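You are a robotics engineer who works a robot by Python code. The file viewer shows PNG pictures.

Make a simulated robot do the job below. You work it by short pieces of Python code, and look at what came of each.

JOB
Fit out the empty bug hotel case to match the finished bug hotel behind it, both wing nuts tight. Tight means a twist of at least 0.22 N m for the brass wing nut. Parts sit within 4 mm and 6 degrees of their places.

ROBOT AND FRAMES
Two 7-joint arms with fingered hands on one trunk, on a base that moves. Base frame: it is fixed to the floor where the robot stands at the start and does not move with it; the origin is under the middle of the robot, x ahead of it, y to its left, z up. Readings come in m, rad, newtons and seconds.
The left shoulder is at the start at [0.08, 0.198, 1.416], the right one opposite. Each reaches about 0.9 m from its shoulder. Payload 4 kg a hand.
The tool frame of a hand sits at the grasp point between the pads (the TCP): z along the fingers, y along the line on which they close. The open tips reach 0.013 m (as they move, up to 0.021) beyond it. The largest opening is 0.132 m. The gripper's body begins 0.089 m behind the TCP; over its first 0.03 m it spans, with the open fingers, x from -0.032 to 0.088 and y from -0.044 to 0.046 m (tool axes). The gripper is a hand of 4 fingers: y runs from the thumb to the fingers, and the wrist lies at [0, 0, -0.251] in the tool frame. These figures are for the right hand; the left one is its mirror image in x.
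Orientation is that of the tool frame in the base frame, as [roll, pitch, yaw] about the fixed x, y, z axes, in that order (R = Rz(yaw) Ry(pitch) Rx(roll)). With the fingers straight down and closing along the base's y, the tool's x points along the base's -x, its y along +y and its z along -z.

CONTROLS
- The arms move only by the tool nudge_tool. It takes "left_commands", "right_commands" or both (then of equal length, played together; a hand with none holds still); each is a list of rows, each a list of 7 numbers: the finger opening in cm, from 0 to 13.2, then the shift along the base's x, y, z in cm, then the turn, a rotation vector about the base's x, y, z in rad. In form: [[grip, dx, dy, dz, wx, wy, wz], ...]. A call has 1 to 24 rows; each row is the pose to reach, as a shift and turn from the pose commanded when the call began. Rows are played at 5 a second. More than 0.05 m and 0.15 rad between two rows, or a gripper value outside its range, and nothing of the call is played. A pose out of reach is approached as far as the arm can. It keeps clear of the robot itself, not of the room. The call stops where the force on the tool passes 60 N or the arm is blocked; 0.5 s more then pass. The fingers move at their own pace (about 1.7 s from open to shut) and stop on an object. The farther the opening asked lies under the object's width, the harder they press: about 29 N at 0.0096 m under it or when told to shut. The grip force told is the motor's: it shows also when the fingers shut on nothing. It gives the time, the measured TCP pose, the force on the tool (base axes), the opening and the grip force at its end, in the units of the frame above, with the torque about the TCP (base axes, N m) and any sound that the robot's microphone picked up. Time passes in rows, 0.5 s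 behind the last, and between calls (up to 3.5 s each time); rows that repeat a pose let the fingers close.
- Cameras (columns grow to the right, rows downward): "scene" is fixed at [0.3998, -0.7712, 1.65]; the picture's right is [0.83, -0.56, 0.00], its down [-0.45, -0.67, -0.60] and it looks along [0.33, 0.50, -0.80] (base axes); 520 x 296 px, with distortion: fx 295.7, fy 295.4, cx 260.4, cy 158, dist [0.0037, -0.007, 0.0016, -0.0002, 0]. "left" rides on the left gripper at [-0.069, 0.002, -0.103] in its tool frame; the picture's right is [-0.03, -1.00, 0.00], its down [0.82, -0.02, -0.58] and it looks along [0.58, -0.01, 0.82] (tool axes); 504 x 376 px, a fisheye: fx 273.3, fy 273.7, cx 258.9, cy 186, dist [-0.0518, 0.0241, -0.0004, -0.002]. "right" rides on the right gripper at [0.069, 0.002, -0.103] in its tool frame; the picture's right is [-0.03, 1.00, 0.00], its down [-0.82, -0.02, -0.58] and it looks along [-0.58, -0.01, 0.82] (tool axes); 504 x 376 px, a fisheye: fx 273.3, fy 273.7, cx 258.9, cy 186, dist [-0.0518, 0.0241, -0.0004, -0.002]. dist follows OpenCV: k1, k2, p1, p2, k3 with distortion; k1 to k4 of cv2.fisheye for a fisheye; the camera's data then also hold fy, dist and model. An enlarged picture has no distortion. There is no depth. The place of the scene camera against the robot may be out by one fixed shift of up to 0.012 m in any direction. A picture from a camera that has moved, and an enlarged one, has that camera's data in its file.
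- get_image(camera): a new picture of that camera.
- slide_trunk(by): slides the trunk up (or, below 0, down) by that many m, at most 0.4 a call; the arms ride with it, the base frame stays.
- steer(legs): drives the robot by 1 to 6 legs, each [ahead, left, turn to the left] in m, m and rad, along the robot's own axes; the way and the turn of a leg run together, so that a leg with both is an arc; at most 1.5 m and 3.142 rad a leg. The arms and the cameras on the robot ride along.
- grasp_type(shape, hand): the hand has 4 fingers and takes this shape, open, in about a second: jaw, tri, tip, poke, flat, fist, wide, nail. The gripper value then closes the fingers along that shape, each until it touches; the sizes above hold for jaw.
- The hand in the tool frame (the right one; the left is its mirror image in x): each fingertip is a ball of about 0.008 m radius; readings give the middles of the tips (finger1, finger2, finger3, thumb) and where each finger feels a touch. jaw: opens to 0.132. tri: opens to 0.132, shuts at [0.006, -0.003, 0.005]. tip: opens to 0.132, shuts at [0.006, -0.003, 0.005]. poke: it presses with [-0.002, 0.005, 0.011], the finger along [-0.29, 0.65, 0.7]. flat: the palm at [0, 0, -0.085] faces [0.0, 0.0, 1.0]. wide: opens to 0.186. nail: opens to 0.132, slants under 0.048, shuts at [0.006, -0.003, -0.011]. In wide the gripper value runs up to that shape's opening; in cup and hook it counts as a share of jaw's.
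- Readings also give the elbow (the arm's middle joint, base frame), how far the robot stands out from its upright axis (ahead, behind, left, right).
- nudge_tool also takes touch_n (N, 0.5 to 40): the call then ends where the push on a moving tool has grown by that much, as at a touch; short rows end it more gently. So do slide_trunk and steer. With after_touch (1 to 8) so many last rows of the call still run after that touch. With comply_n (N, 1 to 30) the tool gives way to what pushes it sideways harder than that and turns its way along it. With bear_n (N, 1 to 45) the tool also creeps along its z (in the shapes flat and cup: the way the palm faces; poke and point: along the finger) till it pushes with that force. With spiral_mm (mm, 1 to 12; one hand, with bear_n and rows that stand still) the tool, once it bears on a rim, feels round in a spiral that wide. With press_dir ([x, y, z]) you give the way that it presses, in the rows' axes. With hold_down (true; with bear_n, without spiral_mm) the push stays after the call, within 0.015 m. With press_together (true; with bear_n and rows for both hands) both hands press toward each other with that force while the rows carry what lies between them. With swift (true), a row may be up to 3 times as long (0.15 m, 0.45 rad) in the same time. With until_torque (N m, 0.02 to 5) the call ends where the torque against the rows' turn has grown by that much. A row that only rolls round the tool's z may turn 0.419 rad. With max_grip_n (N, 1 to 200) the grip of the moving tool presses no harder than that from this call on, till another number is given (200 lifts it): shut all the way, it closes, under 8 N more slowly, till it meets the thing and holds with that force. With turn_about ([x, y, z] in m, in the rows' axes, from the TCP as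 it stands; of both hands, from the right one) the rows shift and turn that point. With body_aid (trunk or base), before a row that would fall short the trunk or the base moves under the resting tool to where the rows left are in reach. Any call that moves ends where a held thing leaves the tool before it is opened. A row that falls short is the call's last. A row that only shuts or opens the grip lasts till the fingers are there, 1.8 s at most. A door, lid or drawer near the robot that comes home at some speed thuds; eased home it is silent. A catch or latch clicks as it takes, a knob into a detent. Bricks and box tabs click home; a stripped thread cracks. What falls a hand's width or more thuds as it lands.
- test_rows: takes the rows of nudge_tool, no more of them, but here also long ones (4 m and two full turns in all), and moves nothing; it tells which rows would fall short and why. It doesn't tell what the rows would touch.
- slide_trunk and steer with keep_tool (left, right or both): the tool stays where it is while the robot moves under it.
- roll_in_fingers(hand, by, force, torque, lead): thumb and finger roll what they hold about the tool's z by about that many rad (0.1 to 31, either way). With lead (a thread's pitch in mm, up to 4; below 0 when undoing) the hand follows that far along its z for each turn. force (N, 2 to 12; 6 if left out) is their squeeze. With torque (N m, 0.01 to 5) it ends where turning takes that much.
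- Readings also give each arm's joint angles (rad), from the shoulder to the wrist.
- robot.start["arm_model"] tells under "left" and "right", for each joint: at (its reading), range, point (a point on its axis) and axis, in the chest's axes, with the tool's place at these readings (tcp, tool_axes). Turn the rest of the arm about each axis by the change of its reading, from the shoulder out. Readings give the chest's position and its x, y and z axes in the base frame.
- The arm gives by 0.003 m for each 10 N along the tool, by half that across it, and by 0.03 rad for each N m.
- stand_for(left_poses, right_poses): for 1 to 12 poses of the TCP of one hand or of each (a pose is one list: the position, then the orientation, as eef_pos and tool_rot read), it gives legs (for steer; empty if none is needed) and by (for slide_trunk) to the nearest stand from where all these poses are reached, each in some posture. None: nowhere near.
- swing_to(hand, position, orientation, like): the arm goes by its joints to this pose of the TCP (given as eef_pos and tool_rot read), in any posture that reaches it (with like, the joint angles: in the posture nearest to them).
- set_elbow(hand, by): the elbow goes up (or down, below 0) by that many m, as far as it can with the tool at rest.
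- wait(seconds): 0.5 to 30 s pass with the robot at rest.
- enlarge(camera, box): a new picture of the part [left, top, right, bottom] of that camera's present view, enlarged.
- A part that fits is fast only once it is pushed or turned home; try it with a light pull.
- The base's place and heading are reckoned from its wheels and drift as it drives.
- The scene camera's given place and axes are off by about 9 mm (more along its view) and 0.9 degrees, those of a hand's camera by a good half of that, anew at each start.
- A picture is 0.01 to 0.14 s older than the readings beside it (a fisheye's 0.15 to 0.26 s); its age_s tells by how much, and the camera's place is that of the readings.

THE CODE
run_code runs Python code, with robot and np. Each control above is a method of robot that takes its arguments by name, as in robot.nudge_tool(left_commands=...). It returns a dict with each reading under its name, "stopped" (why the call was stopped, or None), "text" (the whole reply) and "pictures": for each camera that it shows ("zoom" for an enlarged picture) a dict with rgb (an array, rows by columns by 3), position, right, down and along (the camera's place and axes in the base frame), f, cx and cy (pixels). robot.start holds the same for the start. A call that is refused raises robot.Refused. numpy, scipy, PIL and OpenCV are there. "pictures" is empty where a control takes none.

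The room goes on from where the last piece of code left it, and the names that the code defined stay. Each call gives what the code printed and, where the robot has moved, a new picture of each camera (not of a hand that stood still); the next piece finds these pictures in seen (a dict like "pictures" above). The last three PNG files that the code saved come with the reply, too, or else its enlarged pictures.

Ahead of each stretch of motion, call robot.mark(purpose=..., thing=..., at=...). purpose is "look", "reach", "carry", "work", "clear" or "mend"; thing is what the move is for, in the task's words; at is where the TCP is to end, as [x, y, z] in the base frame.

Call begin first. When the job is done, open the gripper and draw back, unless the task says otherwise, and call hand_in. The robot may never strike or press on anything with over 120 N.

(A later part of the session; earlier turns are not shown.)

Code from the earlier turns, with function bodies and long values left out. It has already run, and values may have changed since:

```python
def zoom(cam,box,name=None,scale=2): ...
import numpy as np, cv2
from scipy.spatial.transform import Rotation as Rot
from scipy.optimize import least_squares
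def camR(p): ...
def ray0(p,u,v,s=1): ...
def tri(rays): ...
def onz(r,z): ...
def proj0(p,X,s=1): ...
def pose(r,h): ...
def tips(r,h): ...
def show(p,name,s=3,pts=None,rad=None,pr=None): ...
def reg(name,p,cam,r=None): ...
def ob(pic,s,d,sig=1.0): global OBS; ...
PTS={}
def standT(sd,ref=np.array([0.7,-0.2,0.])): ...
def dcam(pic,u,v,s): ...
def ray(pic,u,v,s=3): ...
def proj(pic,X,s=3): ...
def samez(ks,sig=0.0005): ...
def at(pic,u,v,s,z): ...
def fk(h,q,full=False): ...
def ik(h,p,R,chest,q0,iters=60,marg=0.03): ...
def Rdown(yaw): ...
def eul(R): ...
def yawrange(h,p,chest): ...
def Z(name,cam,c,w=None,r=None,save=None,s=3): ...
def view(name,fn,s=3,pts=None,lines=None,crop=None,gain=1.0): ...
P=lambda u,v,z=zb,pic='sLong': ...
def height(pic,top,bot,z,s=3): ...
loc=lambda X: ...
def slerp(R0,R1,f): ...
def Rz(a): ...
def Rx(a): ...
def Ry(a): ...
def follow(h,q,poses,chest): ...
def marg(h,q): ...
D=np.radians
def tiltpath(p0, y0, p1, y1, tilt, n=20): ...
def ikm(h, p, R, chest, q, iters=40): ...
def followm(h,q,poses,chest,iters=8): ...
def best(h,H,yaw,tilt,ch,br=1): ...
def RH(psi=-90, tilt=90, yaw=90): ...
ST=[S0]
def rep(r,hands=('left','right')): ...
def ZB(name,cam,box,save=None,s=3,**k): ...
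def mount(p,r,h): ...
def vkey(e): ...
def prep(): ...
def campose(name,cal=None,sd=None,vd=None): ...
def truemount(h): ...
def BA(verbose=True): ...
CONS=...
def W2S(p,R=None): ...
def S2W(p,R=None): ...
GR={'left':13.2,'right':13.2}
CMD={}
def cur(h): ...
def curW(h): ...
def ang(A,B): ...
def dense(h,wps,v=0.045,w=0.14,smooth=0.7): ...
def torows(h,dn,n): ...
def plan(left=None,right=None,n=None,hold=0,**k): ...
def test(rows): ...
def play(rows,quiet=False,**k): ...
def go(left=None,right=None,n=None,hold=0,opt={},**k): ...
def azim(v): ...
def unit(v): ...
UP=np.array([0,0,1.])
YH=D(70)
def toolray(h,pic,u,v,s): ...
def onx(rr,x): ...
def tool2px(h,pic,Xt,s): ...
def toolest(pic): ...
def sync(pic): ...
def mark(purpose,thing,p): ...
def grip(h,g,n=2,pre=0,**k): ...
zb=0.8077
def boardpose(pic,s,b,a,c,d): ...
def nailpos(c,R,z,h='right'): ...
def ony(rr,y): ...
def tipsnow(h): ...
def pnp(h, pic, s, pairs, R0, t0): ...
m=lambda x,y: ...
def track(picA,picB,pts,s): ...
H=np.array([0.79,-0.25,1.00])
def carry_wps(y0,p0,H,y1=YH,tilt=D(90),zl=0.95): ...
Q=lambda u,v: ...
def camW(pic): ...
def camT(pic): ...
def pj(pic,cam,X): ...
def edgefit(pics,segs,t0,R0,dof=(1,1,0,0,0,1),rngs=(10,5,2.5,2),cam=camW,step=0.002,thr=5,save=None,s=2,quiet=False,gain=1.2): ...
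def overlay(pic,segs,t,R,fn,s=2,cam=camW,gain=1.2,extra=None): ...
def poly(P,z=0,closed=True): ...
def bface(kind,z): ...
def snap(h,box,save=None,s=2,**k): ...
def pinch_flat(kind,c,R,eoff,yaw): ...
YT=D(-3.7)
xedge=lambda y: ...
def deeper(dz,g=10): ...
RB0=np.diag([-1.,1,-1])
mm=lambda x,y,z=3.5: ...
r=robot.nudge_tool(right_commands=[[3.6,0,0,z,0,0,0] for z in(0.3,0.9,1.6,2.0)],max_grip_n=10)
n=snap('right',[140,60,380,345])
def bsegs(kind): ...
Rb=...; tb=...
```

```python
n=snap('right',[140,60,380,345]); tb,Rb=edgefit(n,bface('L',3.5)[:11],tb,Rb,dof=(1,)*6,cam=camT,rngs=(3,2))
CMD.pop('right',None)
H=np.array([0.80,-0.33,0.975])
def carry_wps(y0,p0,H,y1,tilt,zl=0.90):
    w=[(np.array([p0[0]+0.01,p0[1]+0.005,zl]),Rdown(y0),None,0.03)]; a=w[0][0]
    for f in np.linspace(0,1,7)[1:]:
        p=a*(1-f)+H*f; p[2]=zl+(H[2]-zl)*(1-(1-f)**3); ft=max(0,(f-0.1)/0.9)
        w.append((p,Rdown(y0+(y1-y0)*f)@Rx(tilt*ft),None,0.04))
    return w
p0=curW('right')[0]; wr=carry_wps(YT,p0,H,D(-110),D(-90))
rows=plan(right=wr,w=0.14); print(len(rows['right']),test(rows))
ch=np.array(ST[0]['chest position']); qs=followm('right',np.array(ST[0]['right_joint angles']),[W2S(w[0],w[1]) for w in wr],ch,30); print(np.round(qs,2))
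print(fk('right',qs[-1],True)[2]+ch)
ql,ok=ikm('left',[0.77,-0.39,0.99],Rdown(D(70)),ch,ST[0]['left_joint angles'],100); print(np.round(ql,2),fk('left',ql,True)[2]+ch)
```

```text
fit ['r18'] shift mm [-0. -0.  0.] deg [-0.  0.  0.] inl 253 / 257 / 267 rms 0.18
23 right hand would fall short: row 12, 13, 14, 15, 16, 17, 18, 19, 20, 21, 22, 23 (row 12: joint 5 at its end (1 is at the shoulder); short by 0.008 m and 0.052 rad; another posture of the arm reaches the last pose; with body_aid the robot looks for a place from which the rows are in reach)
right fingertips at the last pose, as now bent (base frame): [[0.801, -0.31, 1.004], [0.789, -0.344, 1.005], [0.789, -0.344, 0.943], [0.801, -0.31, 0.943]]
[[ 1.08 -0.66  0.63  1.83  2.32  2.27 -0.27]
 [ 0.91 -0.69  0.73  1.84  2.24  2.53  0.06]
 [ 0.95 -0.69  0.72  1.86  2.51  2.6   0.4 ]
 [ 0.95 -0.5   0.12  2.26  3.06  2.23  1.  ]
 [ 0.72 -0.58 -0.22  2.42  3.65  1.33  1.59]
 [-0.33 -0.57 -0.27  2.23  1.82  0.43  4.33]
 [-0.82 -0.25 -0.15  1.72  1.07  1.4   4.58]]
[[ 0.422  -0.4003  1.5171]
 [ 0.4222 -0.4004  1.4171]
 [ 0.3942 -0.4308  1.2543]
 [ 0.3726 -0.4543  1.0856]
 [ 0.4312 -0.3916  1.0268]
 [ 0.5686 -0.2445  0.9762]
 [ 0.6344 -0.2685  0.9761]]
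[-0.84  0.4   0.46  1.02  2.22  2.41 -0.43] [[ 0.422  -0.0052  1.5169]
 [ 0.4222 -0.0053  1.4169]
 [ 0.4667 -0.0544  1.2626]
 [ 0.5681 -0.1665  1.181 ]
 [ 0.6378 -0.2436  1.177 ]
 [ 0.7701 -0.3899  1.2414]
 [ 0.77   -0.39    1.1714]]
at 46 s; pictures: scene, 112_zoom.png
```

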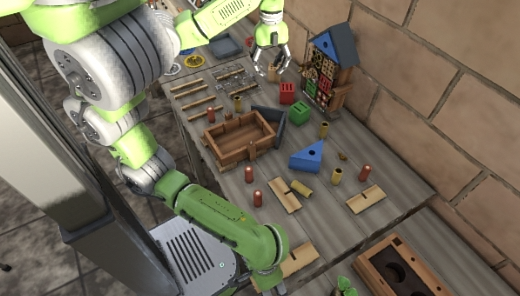

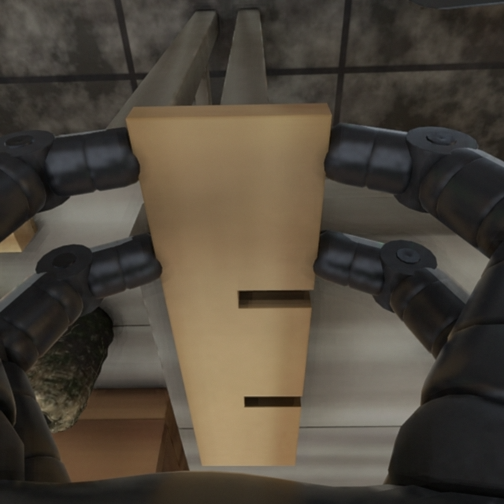

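```python
H=np.array([0.79,-0.16,0.985]); YR=D(110)
def boardW(pr,Rr): return pr+Rr@tb,Rr@Rb      # board pose in the world from the right tool pose
def left_on_board(cb,Rbw,eoff=0.0,depth=0.013,back=0.0,xdir=None):
    z=-Rbw[:,1]; x=Rbw[:,0]*(1 if Rbw[:,0]@xdir>0 else -1); y=np.cross(z,x); R=np.c_[x,y,z]
    return cb+Rbw[:,0]*eoff+Rbw[:,1]*(0.025-depth)-z*(0.005+back),R
cb,Rbw=boardW(H,Rdown(YR)); RLh=Rdown(YR)@Rx(D(90))
pl,Rl=left_on_board(cb,Rbw,back=0.055,xdir=RLh[:,0]); print(pl,ang(Rl,RLh))
a=np.array([p0[0]+0.015,p0[1]+0.008,0.895]); wr=[(a,Rdown(YT),None,0.03)]
for f in np.linspace(0,1,6)[1:]:
    p=a*(1-f)+H*f; p[0]+=0.05*np.sin(np.pi*f); p[2]=a[2]+(H[2]-a[2])*(1-(1-f)**3); wr.append((p,Rdown(YT+(YR-YT)*min(1,f*1.15)),None,0.04))
l0=curW('left')[0]; wl=[]
for f in np.linspace(0,1,6)[1:]:
    p=l0*(1-f)+pl*f; wl.append((p,Rdown(YH+(YR-YH)*f)@Rx(D(90)*f),3.0))
wl[-1]=(pl,Rl,2.6)
rows=plan(left=wl,right=wr); n=len(rows['right']); nl=n-7
rl=plan(left=wl,n=nl)['left']; rows['left']=rl+[rl[-1]]*(n-len(rl)); print(n,len(rl),test(rows))
def rowpose(h,row):
    p,R=cur(h); return S2W(p+np.array(row[1:4])/100,Rot.from_rotvec(row[4:]).as_matrix()@R)
out=[]
for a_,b_ in zip(rows['left'],rows['right']):
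    p1,R1=rowpose('left',a_); c_,R_=boardW(*rowpose('right',b_))
    B=np.array([c_+R_@[x,y,0] for x in np.linspace(-.098,.098,15) for y in(-.025,.025)]); Fp=np.array([p1+R1@[x,y,z] for x in(-.018,.018) for y,z in((.022,.005),(-.022,.005),(.05,-.045),(-.05,-.045))])
    out.append((int(1000*np.linalg.norm(B[:,None]-Fp[None],axis=2).min()),int(1000*B[:,2].min())))
print(out)
```

```text
[ 0.6996 -0.1206  0.9952] 0.014519105176263127
20 14 every row is in reach
left fingertips at the last pose, as now bent (base frame): [[0.701, -0.102, 0.974], [0.714, -0.136, 0.974], [0.713, -0.135, 1.018], [0.701, -0.101, 1.019]]
right fingertips at the last pose, as now bent (base frame): [[0.772, -0.188, 0.994], [0.759, -0.154, 0.994], [0.817, -0.133, 0.994], [0.829, -0.167, 0.994]]
[(498, 833), (480, 856), (457, 885), (422, 907), (371, 922), (319, 935), (270, 947), (226, 956), (185, 964), (149, 971), (117, 977), (89, 981), (66, 985), (45, 988), (30, 990), (23, 991), (24, 992), (31, 993), (42, 993), (47, 993)]
at 46 s; pictures: scene
```

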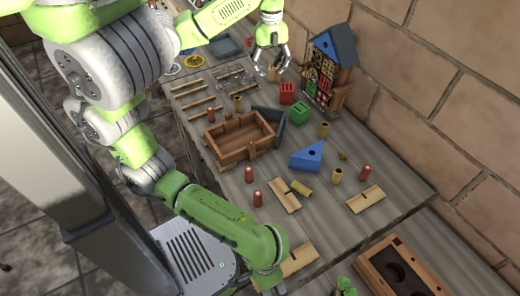

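```python
wr=[(a,Rdown(YT),None,0.03)]
for f in np.linspace(0,1,8)[1:]:
    p=a*(1-f)+H*f; p[0]+=0.07*np.sin(np.pi*f**1.3); p[2]=a[2]+(H[2]-a[2])*(1-(1-f)**3); wr.append((p,Rdown(YT+(YR-YT)*min(1,f*1.1)),None,0.04))
rows=plan(left=wl,right=wr); n=len(rows['right']); rl=plan(left=wl,n=n-6)['left']; rows['left']=rl+[rl[-1]]*(n-len(rl))
def clear_lr(rows):
    out=[]
    for a_,b_ in zip(rows['left'],rows['right']):
        p1,R1=rowpose('left',a_); c_,R_=boardW(*rowpose('right',b_))
        B=np.array([c_+R_@[x,y,0] for x in np.linspace(-.098,.098,15) for y in(-.025,.025)]); Fp=np.array([p1+R1@[x,y,z] for x in(-.018,.018) for y,z in((.022,.005),(-.022,.005),(.05,-.045),(-.05,-.045))])
        out.append(int(1000*np.linalg.norm(B[:,None]-Fp[None],axis=2).min()))
    return out
cl=clear_lr(rows); t=test(rows); print(n,cl,t[:40])
if min(cl)>35 and t.startswith('every'):
    mark('carry','long divider',H)
    r=play(rows); print(r.get('right_touch'),r['right_fingertips'])
```

```text
20 [499, 480, 458, 425, 374, 322, 273, 229, 189, 154, 126, 104, 87, 72, 58, 48, 41, 41, 45, 47] every row is in reach
left fingertips at
left meas-cmd mm [ 95.9 -35.9  68.9] deg [ -5.23  66.33 -26.17]
right meas-cmd mm [-242.5 -425.1  -85.6] deg [  -0.21   -0.07 -109.18]
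t 48.2 stopped: stopped in row 6 (right hand): the arm was blocked (arm near the robot's body); the commanded pose is now the measured one
left [ 0.8001 -0.1577  1.0641] rpy [-156.     0.4  -99.2] F [0.7, -0.5, 0.5] T [0.0, 0.03, -0.01] w 0.03 gf 0.1 q [-0.46 -0.44  0.96  1.7   2.16  2.31 -0.61]
right [ 0.5521 -0.5861  0.8994] rpy [-179.9   -0.1 -179.1] F [0.2, -0.9, -0.2] T [-0.02, 0.07, 0.0] w 0.0429 gf 10.3 q [ 0.97 -0.72  0.68  1.83  2.34  2.24 -0.22]
["left joints allow a turn about the tool's z of: [2.618, -3.84]", "right joints allow a turn about the tool's z of: [3.316, -2.793]", 'stops so far: 1', "stopped in row 6 (right hand): the arm was blocked (arm near the robot's body); the commanded pose is now the measured one"]
[[0.0182, 0.0247, -0.01], [-0.0182, 0.0247, -0.01], [-0.0178, -0.0251, -0.0098], [0.0178, -0.0244, -0.0095]] [[0.0178, 0.0299, -0.0104], [-0.0187, 0.0307, -0.0103], [-0.0175, -0.0295, -0.0104], [0.0195, -0.031, -0.0107]]
at 48 s; pictures: scene, right, left
```

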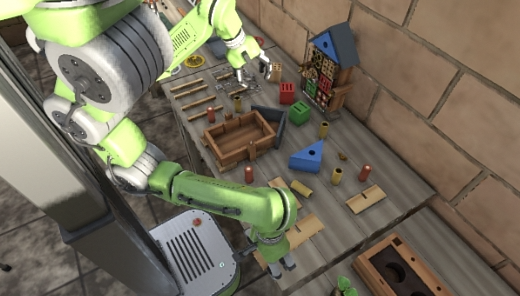

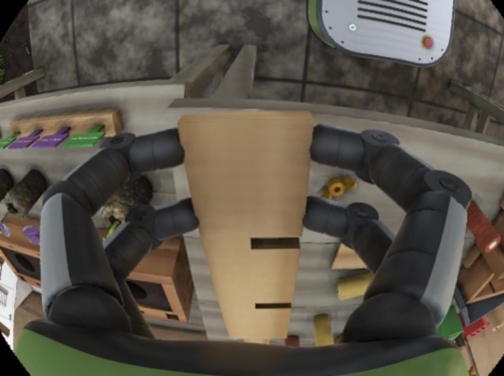

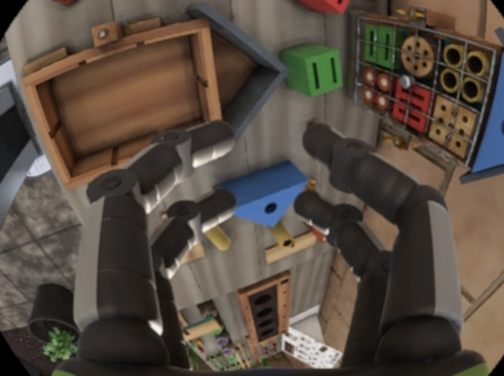

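```python
print(ST[0]['right_elbow'],ST[0]['left_elbow'],ST[0]['chest position'],'mast front x',ST[0]['chest position'][0]-0.038)
p0,R0=curW('right'); y0=azim(-R0[:,0])
ctrl=np.array([p0,[0.70,-0.60,0.96],[0.90,-0.42,0.99],H]); wr=[]
for f in np.linspace(0,1,9)[1:]:
    b=np.array([(1-f)**3,3*f*(1-f)**2,3*f*f*(1-f),f**3]); wr.append((b@ctrl,Rdown(y0+(YR-y0)*min(1,f*1.05)),None,0.04))
l0=curW('left')[0]; Rl0=curW('left')[1]; wl=[(l0*(1-f)+pl*f,slerp(Rl0,Rl,f),2.6) for f in(0.5,1)]
rows=plan(left=wl,right=wr); n=len(rows['right']); rl=plan(left=wl,n=n-4)['left']; rows['left']=rl+[rl[-1]]*(n-len(rl))
print(n,clear_lr(rows),test(rows)[:300])
def armsim(h,rows):
    q=np.array(ST[0][h+'_joint angles']); ch=np.array(ST[0]['chest position']); out=[]
    for row in rows:
        p,R=W2S(*rowpose(h,row)); q,ok=ik(h,p,R,ch,q); out.append((q,fk(h,q,True)[2]+ch))
    return out
for h in rows:
    o=armsim(h,rows[h])
    for q,P_ in o[1::4]+o[-1:]: print(h,np.round(q,2),np.round(P_[2],2),np.round(P_[3],2),np.round(P_[5],2))
```

```text
[0.376, -0.3332, 1.1193] [0.4598, -0.0246, 1.1363] [0.3445, -0.2034, 1.4144] mast front x 0.3065
18 [406, 383, 354, 325, 295, 266, 237, 207, 179, 151, 125, 102, 81, 66, 56, 50, 48, 47] every row is in reach
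left fingertips at the last pose, as now bent (base frame): [[0.702, -0.102, 0.975], [0.714, -0.136, 0.975], [0.714, -0.135, 1.019], [0.701, -0.102, 1.02]]
right fingertips at the last pose, as now bent (base frame): [[0.771, -0.189, 0.994], [0.758, -0.156, 0.994], [0.815, -0.1
left [-0.52 -0.48  0.87  1.82  2.17  2.16 -0.45] [0.35 0.03 1.27] [ 0.44 -0.01  1.12] [ 0.67 -0.15  1.28]
left [-0.84 -0.64  0.53  2.07  1.94  1.66  0.28] [0.36 0.07 1.28] [0.37 0.06 1.11] [ 0.56 -0.16  1.19]
left [-1.2  -0.61  0.32  1.9   1.31  1.77  0.9 ] [0.39 0.08 1.28] [0.38 0.1  1.11] [ 0.49 -0.19  1.08]
left [-1.35 -0.47  0.21  1.62  0.89  2.1   1.08] [0.41 0.07 1.26] [0.4  0.08 1.09] [ 0.47 -0.21  1.  ]
left [-1.35 -0.47  0.21  1.62  0.89  2.1   1.08] [0.41 0.07 1.26] [0.4  0.08 1.09] [ 0.47 -0.21  1.  ]
left [-1.35 -0.47  0.21  1.62  0.89  2.1   1.08] [0.41 0.07 1.26] [0.4  0.08 1.09] [ 0.47 -0.21  1.  ]
right [ 0.84 -0.67  0.74  1.77  2.28  2.32 -0.29] [ 0.35 -0.32  1.28] [ 0.38 -0.36  1.12] [ 0.59 -0.58  1.16]
right [ 0.44 -0.5   0.91  1.52  2.16  2.5  -0.55] [ 0.35 -0.37  1.27] [ 0.44 -0.41  1.13] [ 0.71 -0.54  1.2 ]
right [ 0.06 -0.31  0.98  1.28  2.12  2.55 -0.74] [ 0.37 -0.4   1.25] [ 0.5  -0.41  1.15] [ 0.8  -0.42  1.23]
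right [-0.3  -0.15  0.96  1.13  2.14  2.53 -0.83] [ 0.4  -0.41  1.25] [ 0.54 -0.36  1.16] [ 0.82 -0.28  1.24]
right [-0.57 -0.04  0.89  1.07  2.16  2.5  -0.76] [ 0.42 -0.4   1.25] [ 0.54 -0.32  1.16] [ 0.79 -0.16  1.24]
right [-0.57 -0.04  0.89  1.07  2.16  2.5  -0.76] [ 0.42 -0.4   1.25] [ 0.54 -0.32  1.16] [ 0.79 -0.16  1.24]
at 48 s; pictures: scene
```

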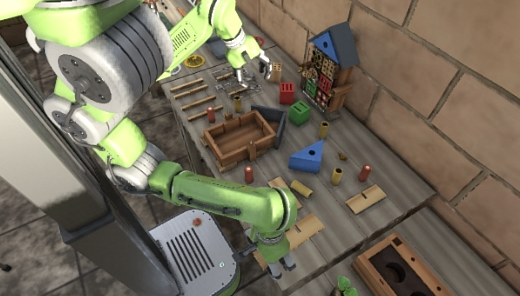

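```python
r=play(rows); print(r.get('right_touch'),r['right_fingertips'],r['left_fingertips'])
```

```text
left meas-cmd mm [-0.9  1.1  1.6] deg [ 0.04 -0.08 -0.14]
right meas-cmd mm [-1.6  1.   0.6] deg [0.24 0.18 0.14]
t 52.8 stopped: None
left [ 0.7033 -0.1207  0.9968] rpy [-90.1  -0.8 -70.1] F [0.3, 0.5, 0.1] T [-0.04, -0.01, 0.0] w 0.0259 gf 0.1 q [-1.36 -0.48  0.22  1.62  0.88  2.1   1.07]
right [ 0.793  -0.16    0.9856] rpy [179.9   0.3 -69.8] F [0.3, 0.7, -0.7] T [-0.07, -0.02, 0.01] w 0.0428 gf 10.1 q [-0.57 -0.04  0.88  1.09  2.15  2.51 -0.77]
["left joints allow a turn about the tool's z of: [4.189, -1.92]", "right joints allow a turn about the tool's z of: [4.014, -2.443]", 'stops so far: 1']
[[0.0182, 0.0255, -0.0097], [-0.0185, 0.0249, -0.0097], [-0.0178, -0.0253, -0.0112], [0.0178, -0.0251, -0.0094]] [[0.0178, 0.0299, -0.0104], [-0.0181, 0.0302, -0.0101], [-0.0175, -0.0295, -0.0104], [0.0195, -0.031, -0.0107]] [[-0.0173, 0.0207, 0.0052], [0.0184, 0.0205, 0.005], [0.0175, -0.0208, 0.0052], [-0.0182, -0.0211, 0.0047]]
at 53 s; pictures: scene, right, left
```

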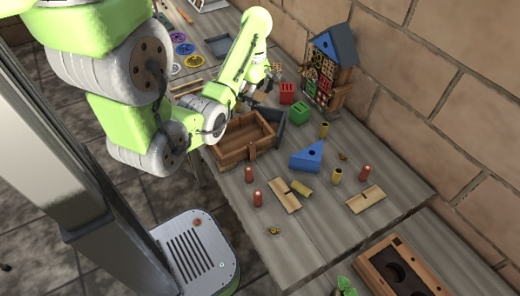

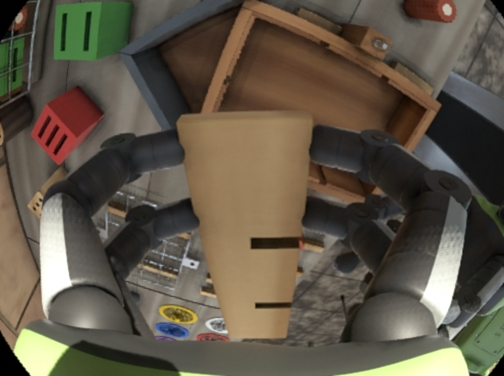

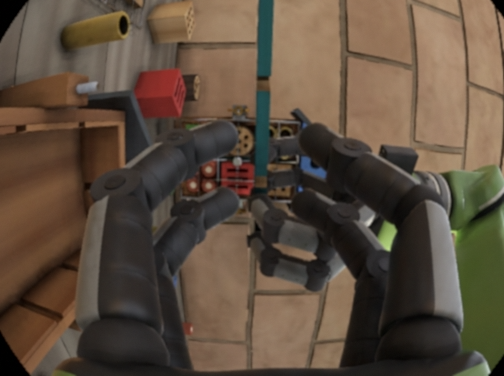

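```python
nr=snap('right',[140,60,380,345]); tb,Rb=edgefit(nr,bface('L',3.5)[:11],tb,Rb,dof=(1,)*6,cam=camT,rngs=(3,2))
def teal(kind):
    xs=[(-98,-37.5),(-28.5,28.5),(37.5,98)] if kind=='L' else [(-65,65)]
    return [((a/1000,0.025,z),(b/1000,0.025,z)) for a,b in xs for z in(-.0035,.0035)]+[((x/1000,0.025,-.0035),(x/1000,0.025,.0035)) for ab in xs for x in ab]
nl=snap('left',[180,0,350,215])
cb,Rbw=boardW(*toolest(nr)); overlay(nl,teal('L'),cb,Rbw,'a.png',2)
nh=snap('left',[130,60,340,230],'b.png',2,gain=1.3)
nr2=snap('right',[20,0,470,200],'c.png',3,gain=1.2)
```

```text
fit ['r19'] shift mm [ 0.08 -0.26  0.32] deg [0.04 0.29 0.01] inl 248 / 258 / 267 rms 0.27
at 53 s; pictures: a.png, b.png, c.png
```

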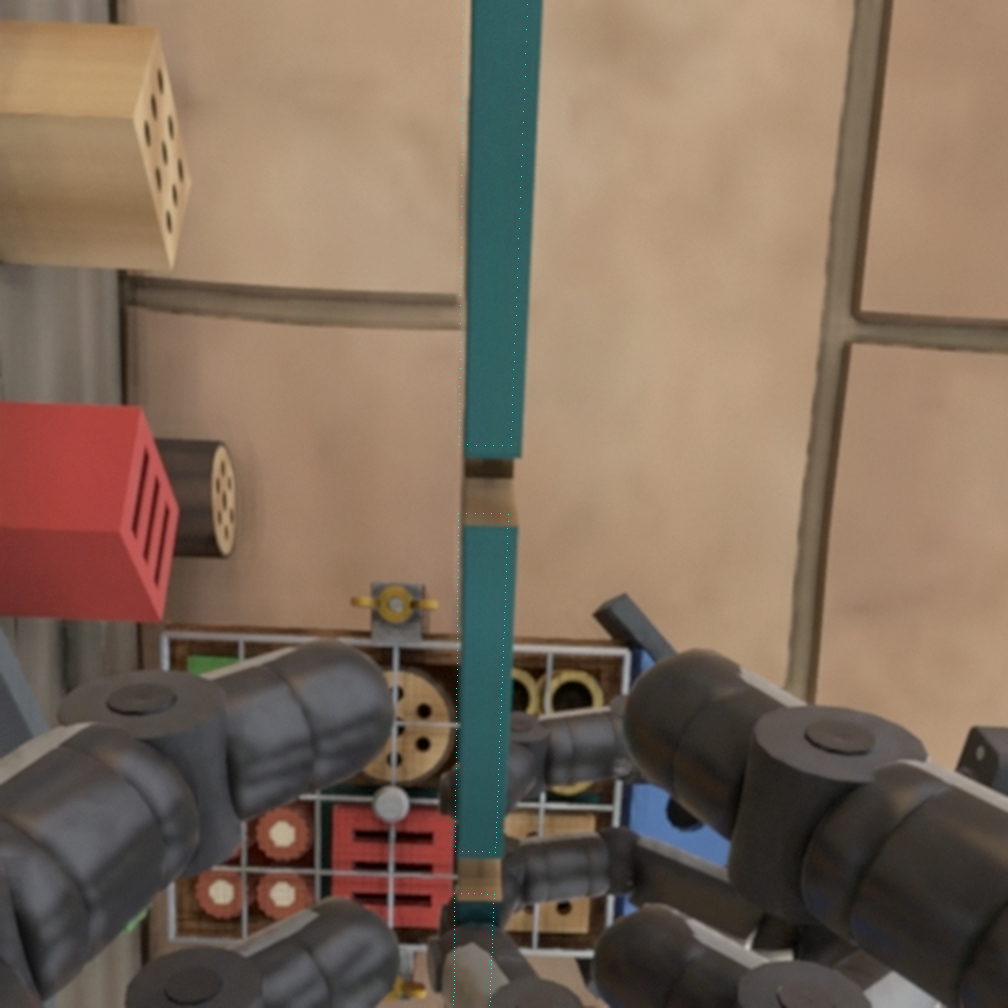

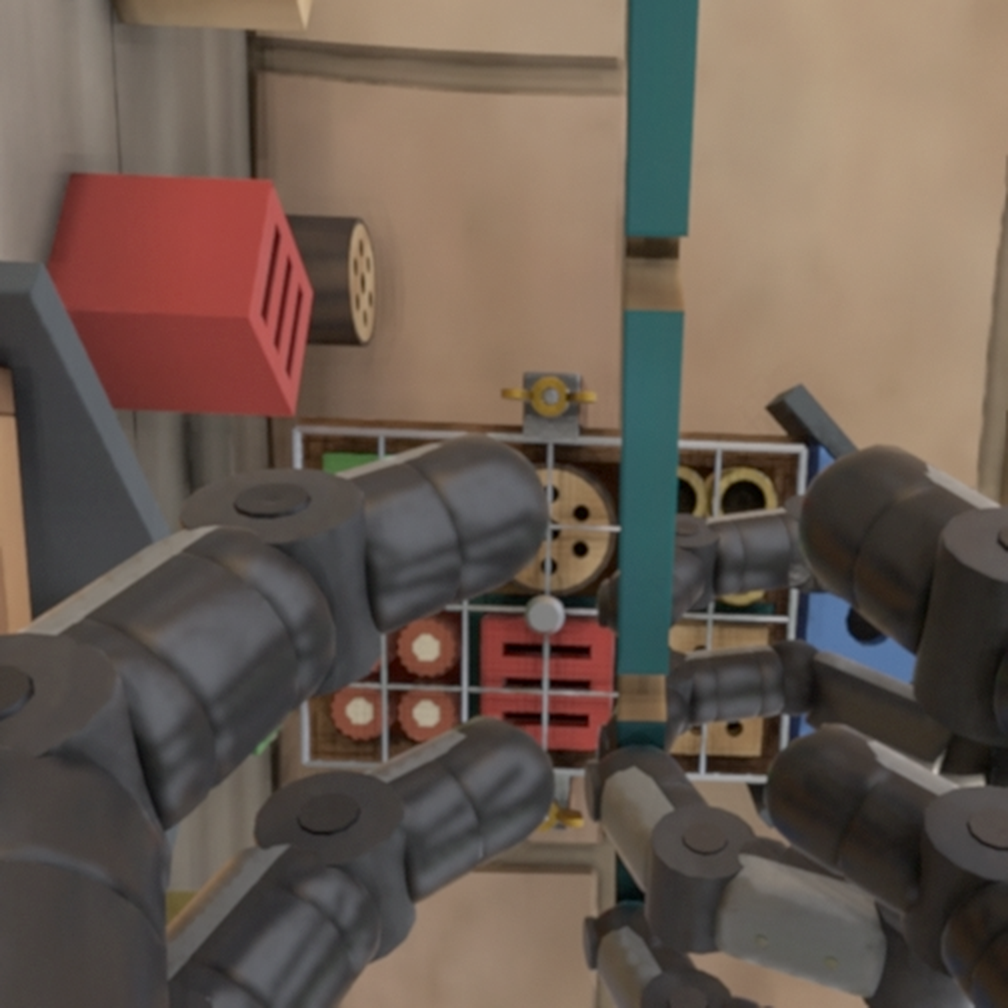

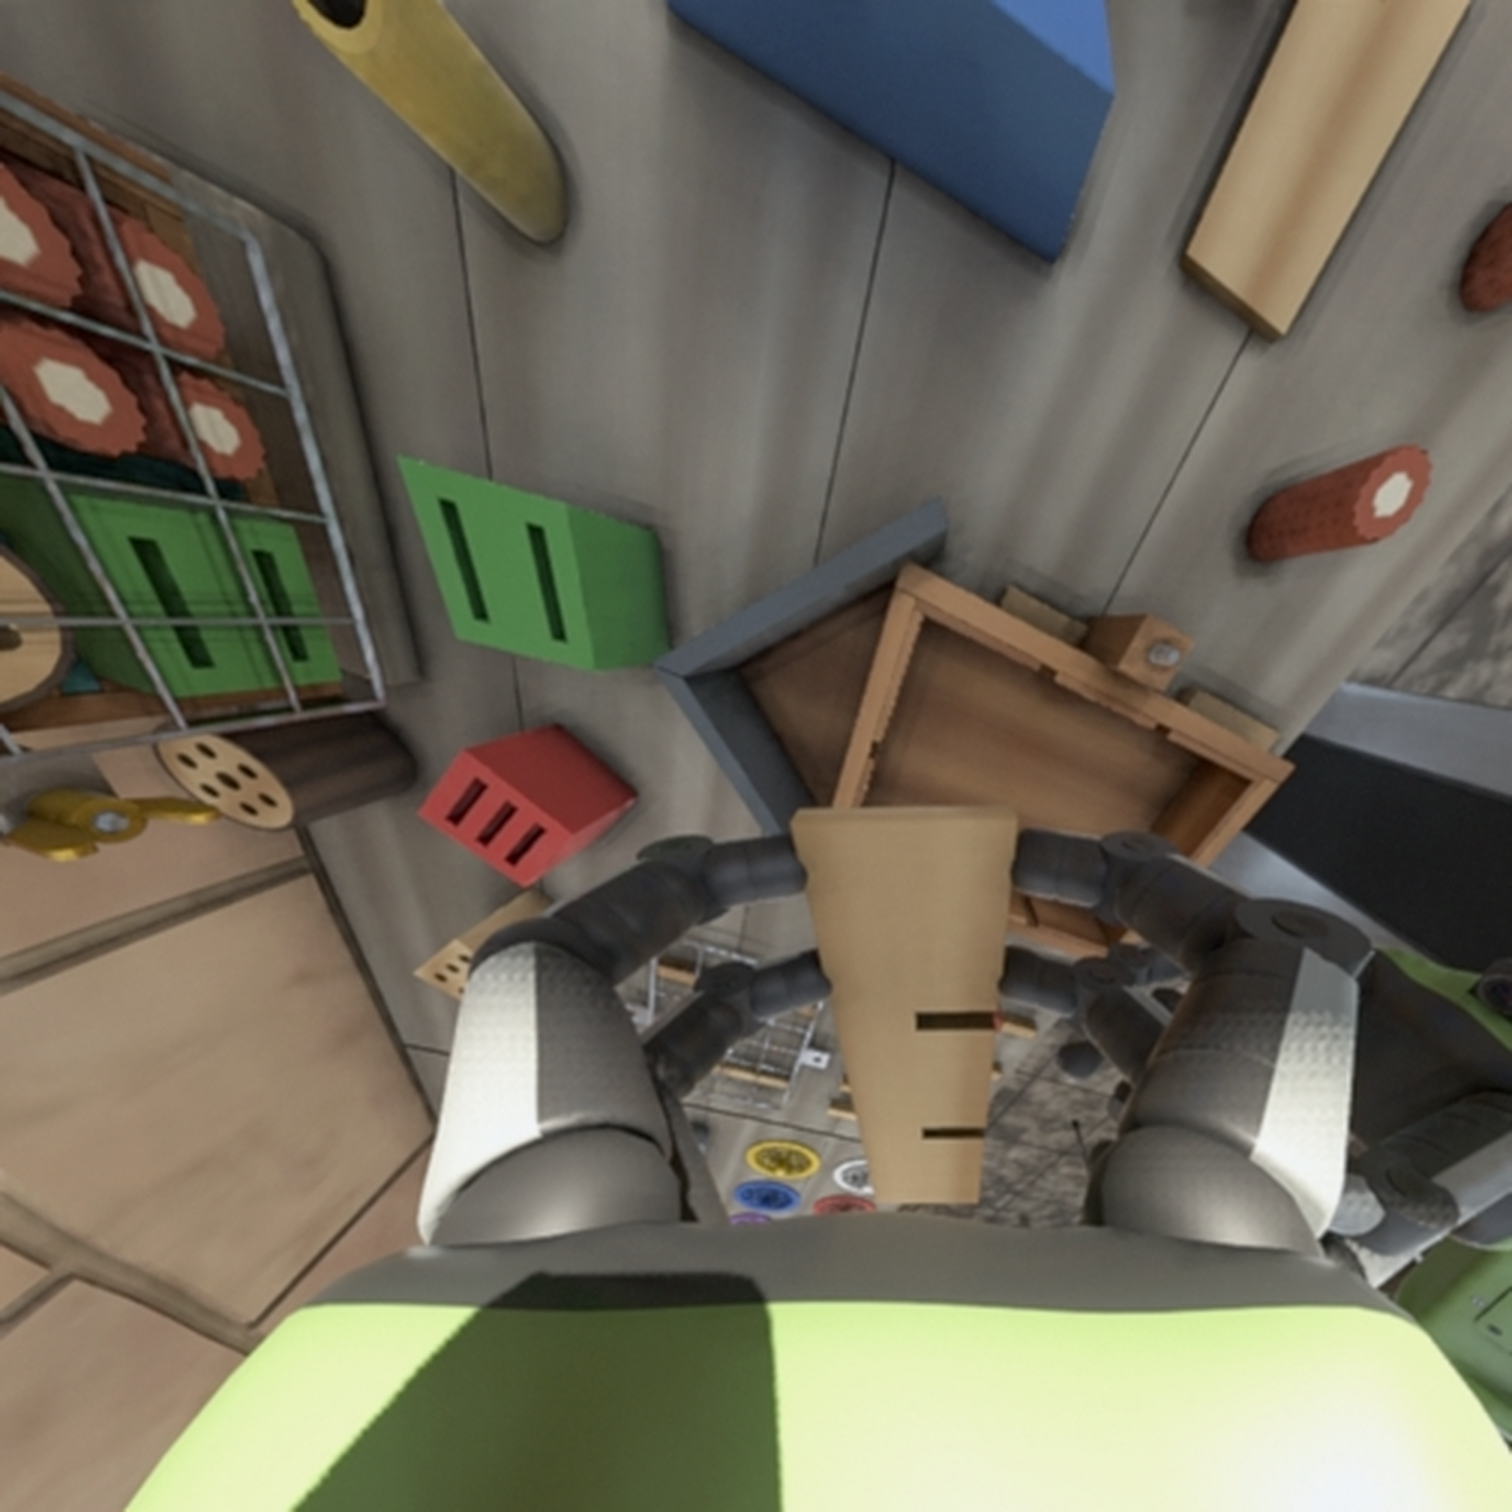

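```python
ob(nr2,3,dict(gr2=(398,457),gr1=(461,637),gr4=(593,669),gr3=(568,508),red3=(469,748),red2=(419,812),red1=(526,886),red4=(574,833),log=(227,779),roofapex=(656,667),case_nr=(1293,768),in_nr=(1250,781),studR=(1163,656),stick2=(1393,491),gA=(1113,97),gAbot=(1053,263),d1a=(1281,335),d1d=(1188,258)),1.5)
ob(nl,2,dict(log=(224,500),blk1=(157,28),blk2=(190,184),blk3=(171,268),blk4=(135,118),red1=(139,406),red2=(178,510),red3=(161,621),red4=(121,529),hnutL=(396,605),hknob=(390,804)),1.3)
ob('sHotel',3,dict(log=(529,432),hnutL=(401,328),hnutR=(920,803),hknob=(627,565)))
CONS+=[samez(['gr1','gr2','gr3','gr4','red1','red2','red3','red4','blk1','blk2','blk3','blk4'],0.0007)]
BA()
for k in('log','hnutL','hknob','blk1','blk2','blk3','blk4','red1','red2','red3','red4'): print(k,PTS[k])
cb,Rbw=boardW(*toolest(nr)); pt,Rt=toolest(nl)
# refine in the left tool frame from the slot corners of the teal edge
pairs=[((37.5,25,-3.5),(465,457)),((37.5,25,3.5),(521,457)),((28.5,25,-3.5),(463,525)),((28.5,25,3.5),(517,525)),((-28.5,25,-3.5),(458,857)),((-28.5,25,3.5),(502,857)),((-37.5,25,-3.5),(457,899)),((-37.5,25,3.5),(501,899))]
t_,R_=Rt.T@(cb-pt),Rt.T@Rbw
rays=[toolray('left',nl,*uv,2) for _,uv in pairs]; M=np.array([m_ for m_,_ in pairs])/1000
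so=least_squares(lambda x:np.r_[np.concatenate([np.cross(Xi-o,d) for Xi,(o,d) in zip(M@(Rz(x[3])@R_).T+t_+x[:3],rays)])/0.0002,x[:3]/0.002,x[3]/0.005],np.zeros(4),x_scale=.001)
print('shift',so.x,np.abs(so.fun).max()); t_=t_+so.x[:3]; R_=Rz(so.x[3])@R_
cb,Rbw=pt+Rt@t_,Rt@R_; CMD['left']=W2S(pt,Rt)
pg,Rg=left_on_board(cb,Rbw,depth=0.014,xdir=Rt[:,0]); print(Rt.T@(pg-pt),np.degrees(Rot.from_matrix(Rt.T@Rg).as_rotvec()))
rows=plan(left=[(pg-Rg[:,2]*0.025,Rg,2.2),(pg,Rg,2.0,0.012)],v=0.02,smooth=0.5); print(test(rows)[:200])
```

```text
chi2 199.6 n 212 CAL {'scene': array([-0.0015,  0.0175, -0.0003,  0.0045,  0.0015,  0.0001]), 'left': array([-0.0021, -0.0005,  0.0012, -0.0084, -0.0089, -0.002 ]), 'right': array([ 0.0051,  0.0038, -0.001 ,  0.0001, -0.0026, -0.006 ])} SD {0: array([0., 0., 0.]), 1: array([-0.0038,  0.001 , -0.0023])}
big: [('case_fr', 'sCase', 0.9), ('in_fr', 'l2a', 1.1), ('roofapex', 'l2a', 0.9), ('roofR', 'l2a', 0.9), ('red4', 'l2a', 0.9), ('red4', 'zA', 1.7), ('gr4', 'r22', 0.9), ('red3', 'r22', 1.0), ('log', 'r22', 1.4), ('roofapex', 'r22', 1.1), ('case_nr', 'r22', 0.9), ('studR', 'r22', 1.6), ('stick2', 'r22', 1.2), ('d1d', 'r22', 1.4)] fix [1.9 1.8 0.7 0.8 0.3 0.6 1.2 1.2 1.1 1.6 0.2 0.3 0.7 0.9 0.8 0.6 0.6 0.7]
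log [ 1.1245 -0.0451  0.8688]
hnutL [ 1.0358 -0.0918  0.961 ]
hknob [ 1.0257 -0.1766  0.9606]
blk1 [1.0351 0.1118 0.8682]
blk2 [1.0789 0.0766 0.8681]
blk3 [1.0448 0.0348 0.8677]
blk4 [1.0007 0.0694 0.8682]
red1 [ 0.9943 -0.024   0.8677]
red2 [ 1.0393 -0.0564  0.8682]
red3 [ 1.0071 -0.1015  0.8678]
red4 [ 0.9621 -0.0698  0.8682]
shift [ 0.0014  0.0006 -0.0003 -0.    ] 1.9234352331810345
[0.0006 0.0017 0.0549] [-0.0616 -0.3883 -0.0596]
every row is in reach
left fingertips at the last pose, as now bent (base frame): [[0.753, -0.084, 0.974], [0.766, -0.118, 0.974], [0.766, -0.117, 1.016], [0.753, -0.083, 1.016]]
at 53 s; pictures: scene
```

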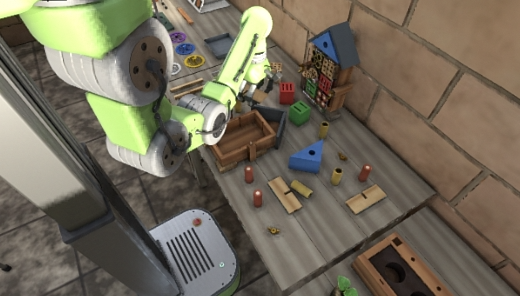

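```python
mark('reach','long divider',pg)
r=play(rows,quiet=True)
r=grip('left',0.0,n=2,max_grip_n=18); rep(r,['right']); print(r.get('right_touch'))
```

```text
t 55.9 stopped: None
left [ 0.7547 -0.1001  0.9945] rpy [-90.1  -1.  -69.4] F [1.8, -0.5, 0.3] T [0.0, -0.01, 0.02] w 0.0042 gf 17.3 q [-1.09 -0.46  0.21  1.62  1.01  1.75  1.26]
["left joints allow a turn about the tool's z of: [4.363, -1.745]", 'stops so far: 1']
tips [[-0.018, 0.0094, 0.0055], [0.0176, 0.0087, 0.0032], [0.0178, -0.0081, 0.0043], [-0.017, -0.0086, 0.0053]] touch [[-0.0176, 0.0052, 0.0046], [0.0181, 0.005, 0.0043], [0.0182, -0.0028, 0.0043], [-0.0181, -0.0037, 0.0049]]
t 55.9 stopped: None
right [ 0.793  -0.1604  0.9855] rpy [179.9   0.3 -69.7] F [-1.7, 0.6, -0.6] T [-0.03, -0.03, 0.01] w 0.0429 gf 9.9 q [-0.57 -0.04  0.88  1.09  2.15  2.51 -0.77]
["left joints allow a turn about the tool's z of: [4.363, -1.745]", 'stops so far: 1']
[[0.0181, 0.0248, -0.0101], [-0.0175, 0.0249, -0.0105], [-0.0184, -0.0249, -0.0099], [0.0179, -0.0248, -0.0111]]
at 56 s; pictures: scene, left
```

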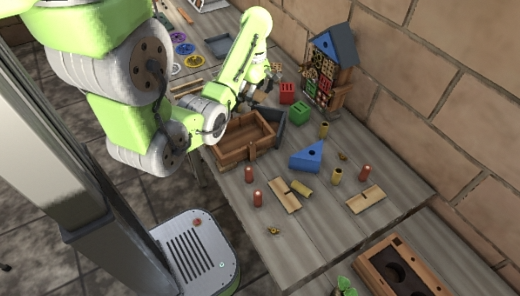

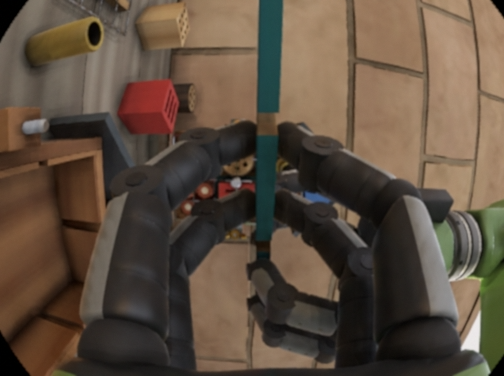

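```python
p,R=curW('right'); mark('clear','long divider',p+[0,0,0.045])
r=go(right=[(p+[0,0,0.001],R,6.6,0.0007),(p+[0.004,-0.012,0.05],R,7.0)],smooth=0.4,v=0.025); print(r['left_force'],r['left_touch'],r['left_fingertips'])
nr=snap('right',[170,70,350,310]); nl=snap('left',[200,0,340,330])
pt,Rt=toolest(nl)
c1,R1=edgefit(nr,bface('L',3.5),cb,Rbw,dof=(1,)*6,rngs=(8,4,2),save='a.png',s=1)
print('in left (right cam)',Rt.T@(c1-pt),np.degrees(Rot.from_matrix((Rt.T@R1)@(Rg.T@Rbw).T).as_rotvec()))
overlay(nl,teal('L'),c1,R1,'b.png',2)
```

```text
right meas-cmd mm [ 0.1 -2.1 -1.1] deg [0.35 0.22 0.14]
t 58.0 stopped: None
right [ 0.7987 -0.1751  1.0339] rpy [179.9   0.4 -69.8] F [0.1, 0.5, -0.4] T [0.01, 0.01, -0.02] w 0.0698 gf 0.0 q [-0.54 -0.1   1.1   1.    2.01  2.69 -0.95]
["right joints allow a turn about the tool's z of: [4.014, -2.269]", 'stops so far: 1']
[0.3, 0.2, 0.0] [[-0.0183, 0.0053, 0.0047], [0.0181, 0.0039, 0.0049], [0.0174, -0.004, 0.0041], [-0.0175, -0.0023, 0.0054]] [[-0.018, 0.0094, 0.0055], [0.0176, 0.0087, 0.0032], [0.018, -0.0094, 0.0039], [-0.017, -0.0086, 0.0053]]
fit ['r23'] shift mm [-0.31 -1.4   0.87] deg [-0.6  -0.04 -0.16] inl 230 / 248 / 292 rms 0.32
in left (right cam) [ 0.0035 -0.0009  0.0149] [-0.2159  0.3658 -0.4582]
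at 58 s; pictures: scene, right, a.png, b.png
```

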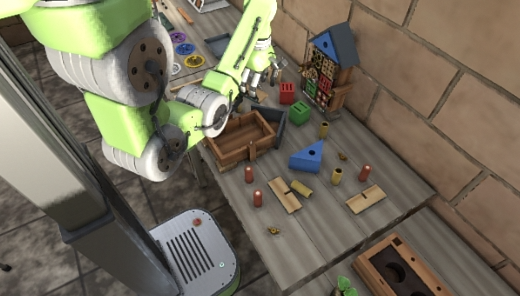

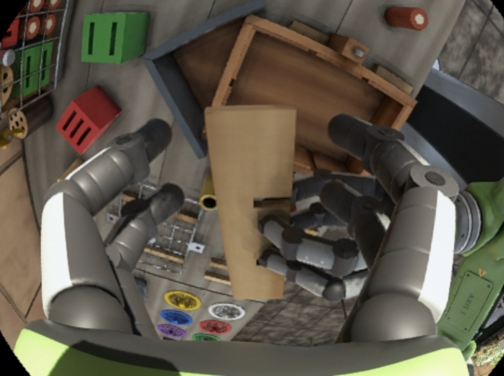

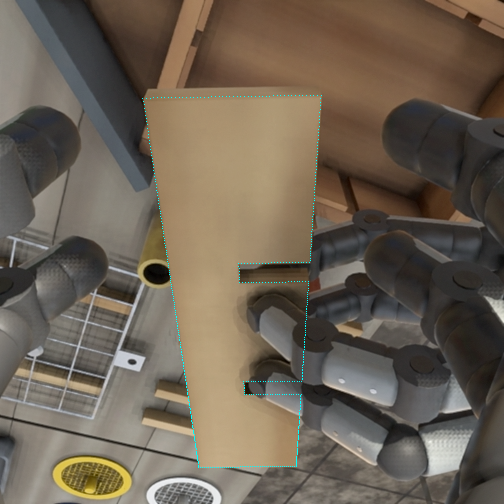

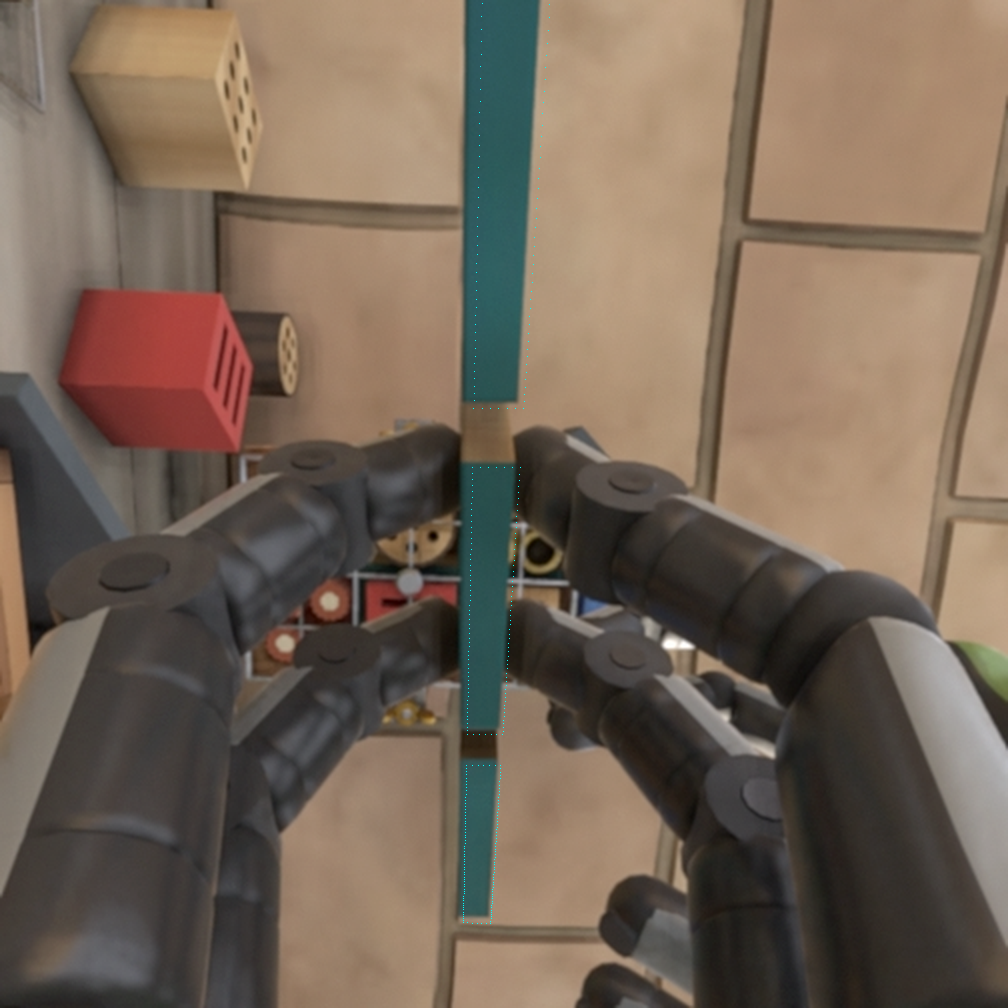

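```python
tl,Rl_=Rt.T@(c1-pt),Rt.T@R1
pairs=[((37.5,25,-1),(462,402)),((37.5,25,1),(518,402)),((28.5,25,-1),(462,463)),((28.5,25,1),(515,463)),((-28.5,25,-1),(461,730)),((-28.5,25,1),(499,730)),((-37.5,25,-1),(461,759)),((-37.5,25,1),(497,759)),((-98,25,-1),(460,917)),((-98,25,1),(490,917))]
rays=[toolray('left',nl,*uv,2) for _,uv in pairs]; M=np.array([m_ for m_,_ in pairs])/1000
so=least_squares(lambda x:np.r_[np.concatenate([np.cross(Xi-o,d) for Xi,(o,d) in zip((M*[1,1,x[6]*1000])@(Rot.from_rotvec(x[3:6]).as_matrix()@Rl_).T+tl+x[:3],rays)])/0.00015,x[:3]/0.002,x[3:6]/[.002,.005,.02]],np.r_[np.zeros(6),.0035],x_scale=.001)
print(so.x*1000,np.abs(so.fun).max()); tl=tl+so.x[:3]; Rl_=Rot.from_rotvec(so.x[3:6]).as_matrix()@Rl_
tl,Rl_=edgefit(nl,teal('L'),tl,Rl_,dof=(0,1,0,0,0,1),cam=camT,rngs=(2,2)); print(tl,Rl_)
CM=dict(in_nl=(-95,62),in_nr=(-95,-62),in_fr=(95,-62),in_fl=(95,62),gNl=(-95,4.5),gNr=(-95,-4.5),gFl=(95,4.5),gFr=(95,-4.5),gL1a=(-37.5,62),gL1b=(-28.5,62),gL2a=(28.5,62),gL2b=(37.5,62),gR1a=(-37.5,-62),gR1b=(-28.5,-62),gR2a=(28.5,-62),gR2b=(37.5,-62),case_nl=(-108,75),case_nr=(-108,-75),case_fr=(108,-75),case_fl=(108,75))
def casefit():
    ks=[k for k in CM if k in PTS]; A=np.array([CM[k] for k in ks])/1000; B=np.array([PTS[k] for k in ks])
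    so=least_squares(lambda x:(A@Rz(x[2])[:2,:2].T+x[:2]-B[:,:2]).ravel()*1000,[0.72,-0.16,-0.06]); c=np.array([so.x[0],so.x[1],B[:,2].mean()]); R=Rz(so.x[2])
    return c,R
cC,RC=casefit(); print(cC,np.degrees(azim(RC[:,0])))
print({k:np.round(RC.T@(PTS[k]-cC)*1000,1).tolist() for k in list(CM)+['studL','studR','roofapex','roofR']})
```

```text
[-0.7344  1.1022  0.6856 -0.1188 -5.709  -4.8868  3.8209] 1.1827866486308996
fit ['l24'] shift mm [ 0.   -0.22  0.  ] deg [0.   0.   0.13] inl 93 / 112 / 194 rms 0.32
[ 0.0027 -0.      0.0155] [[-0.9999 -0.0007 -0.0107]
 [ 0.0107 -0.0038 -0.9999]
 [ 0.0007 -1.      0.0039]]
[ 0.7208 -0.158   0.8584] -3.504936959918983
{'in_nl': [-94.4, 61.1, 0.3], 'in_nr': [-95.0, -61.5, -0.1], 'in_fr': [94.6, -61.5, 0.1], 'in_fl': [94.8, 61.5, 0.0], 'gNl': [-95.1, 4.4, -0.1], 'gNr': [-94.9, -4.4, 0.0], 'gFl': [95.0, 4.7, 0.0], 'gFr': [94.9, -4.3, 0.1], 'gL1a': [-37.2, 62.0, -0.1], 'gL1b': [-28.4, 61.9, 0.1], 'gL2a': [28.5, 62.0, -0.1], 'gL2b': [37.5, 62.0, 0.0], 'gR1a': [-37.1, -61.9, -0.1], 'gR1b': [-28.3, -61.9, 0.1], 'gR2a': [28.6, -61.7, -0.3], 'gR2b': [37.4, -61.8, -0.2], 'case_nl': [-108.1, 75.2, 0.0], 'case_nr': [-108.6, -75.5, 0.2], 'case_fr': [107.9, -75.0, -0.1], 'case_fl': [108.2, 74.7, 0.0], 'studL': [0.2, 85.7, 36.1], 'studR': [1.1, -85.4, 36.4], 'roofapex': [197.1, 0.8, 11.5], 'roofR': [101.7, -95.8, 11.5]}
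at 58 s; pictures: none, as the robot has not moved
```

```python
def toolfor(cw,Rw,t_in,R_in): Rt=Rw@R_in.T; return cw-Rt@t_in,Rt
def boardR(xdir): x=unit(xdir); return np.c_[x,UP,np.cross(x,UP)]
Rins=boardR(-RC[:,0]); pI,RI=toolfor(cC+[0,0,0.025+0.006],Rins,tl,Rl_); print(pI,np.degrees(azim(-RI[:,0])))
c2=(PTS['d2a']+PTS['d2b']+PTS['d2c']+PTS['d2d'])/4; c2[2]=zb
c2,R2=edgefit('sD2',bface('S',0),c2,Rz(D(176.4))); y2=azim(-R2[:,0]); g2=c2+0.039*R2[:,0]; print(g2,np.degrees(y2))
p,R=curW('right')
wr=[([0.86,-0.36,1.02],Rdown(D(65)),6.0),([g2[0],g2[1]+0.02,0.93],Rdown(D(5)),5.2),([g2[0],g2[1],0.90],Rdown(y2),5.0),([g2[0],g2[1],0.82],Rdown(y2),5.0,0.03)]
p,R=curW('left'); top=pI+[0,0,0.075]
wl=[(p*(1-f)+top*f+[0,0,0.012*np.sin(np.pi*f)],Rdown(D(110+66.5*f**1.5))@Rx(D(90)*(1-f))) for f in(.25,.5,.75)]+[(top,RI),(pI,RI,None,0.02)]
rr=plan(right=wr)['right']; rl=plan(left=wl,w=0.15)['left']; print(len(rr),len(rl))
rows={'left':[[0.0,0,0,0,0,0,0]]*3+rl}; rows['right']=rr+[rr[-1]]*(len(rows['left'])-len(rr)); print(len(rows['left']),test(rows)[:300])
for q,P_ in armsim('left',rows['left'])[3::4]: print(np.round(q,2),np.round(P_[3],2),np.round(P_[5],2))
print([int(1000*np.linalg.norm(rowpose('left',a_)[0]-rowpose('right',b_)[0])) for a_,b_ in zip(rows['left'],rows['right'])])
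```

```text
[ 0.718  -0.1579  0.905 ] 175.88402517085467
fit ['sD2'] shift mm [0.65 0.3  0.  ] deg [ 0.   0.  -0.1] inl 200 / 200 / 203 rms 0.13
[ 0.8926 -0.5815  0.8077] -3.698382654820199
19 19
22 every row is in reach
left fingertips at the last pose, as now bent (base frame): [[0.702, -0.167, 0.9], [0.738, -0.168, 0.901], [0.74, -0.15, 0.901], [0.704, -0.149, 0.9]]
right fingertips at the last pose, as now bent (base frame): [[0.881, -0.539, 0.815], [0.917, -0.541, 0.815], [0.911, -0.627, 0
[-1.09 -0.46  0.23  1.64  1.06  1.75  1.21] [0.38 0.07 1.09] [ 0.52 -0.2   1.01]
[-1.02 -0.41  0.45  1.77  1.36  2.15  0.66] [0.41 0.02 1.1 ] [ 0.57 -0.24  1.13]
[-0.8  -0.31  0.68  1.63  1.35  2.73  0.32] [ 0.45 -0.04  1.11] [ 0.65 -0.25  1.21]
[-0.56 -0.37  0.89  1.5   1.72  2.83  0.59] [ 0.47 -0.03  1.13] [ 0.71 -0.19  1.23]
[-0.48 -0.19  0.43  1.72  2.1   2.57  0.93] [ 0.46 -0.02  1.1 ] [ 0.72 -0.16  1.18]
[101, 126, 158, 190, 221, 251, 278, 302, 324, 348, 371, 395, 419, 443, 461, 471, 475, 477, 475, 470, 467, 465]
at 58 s; pictures: scene
```

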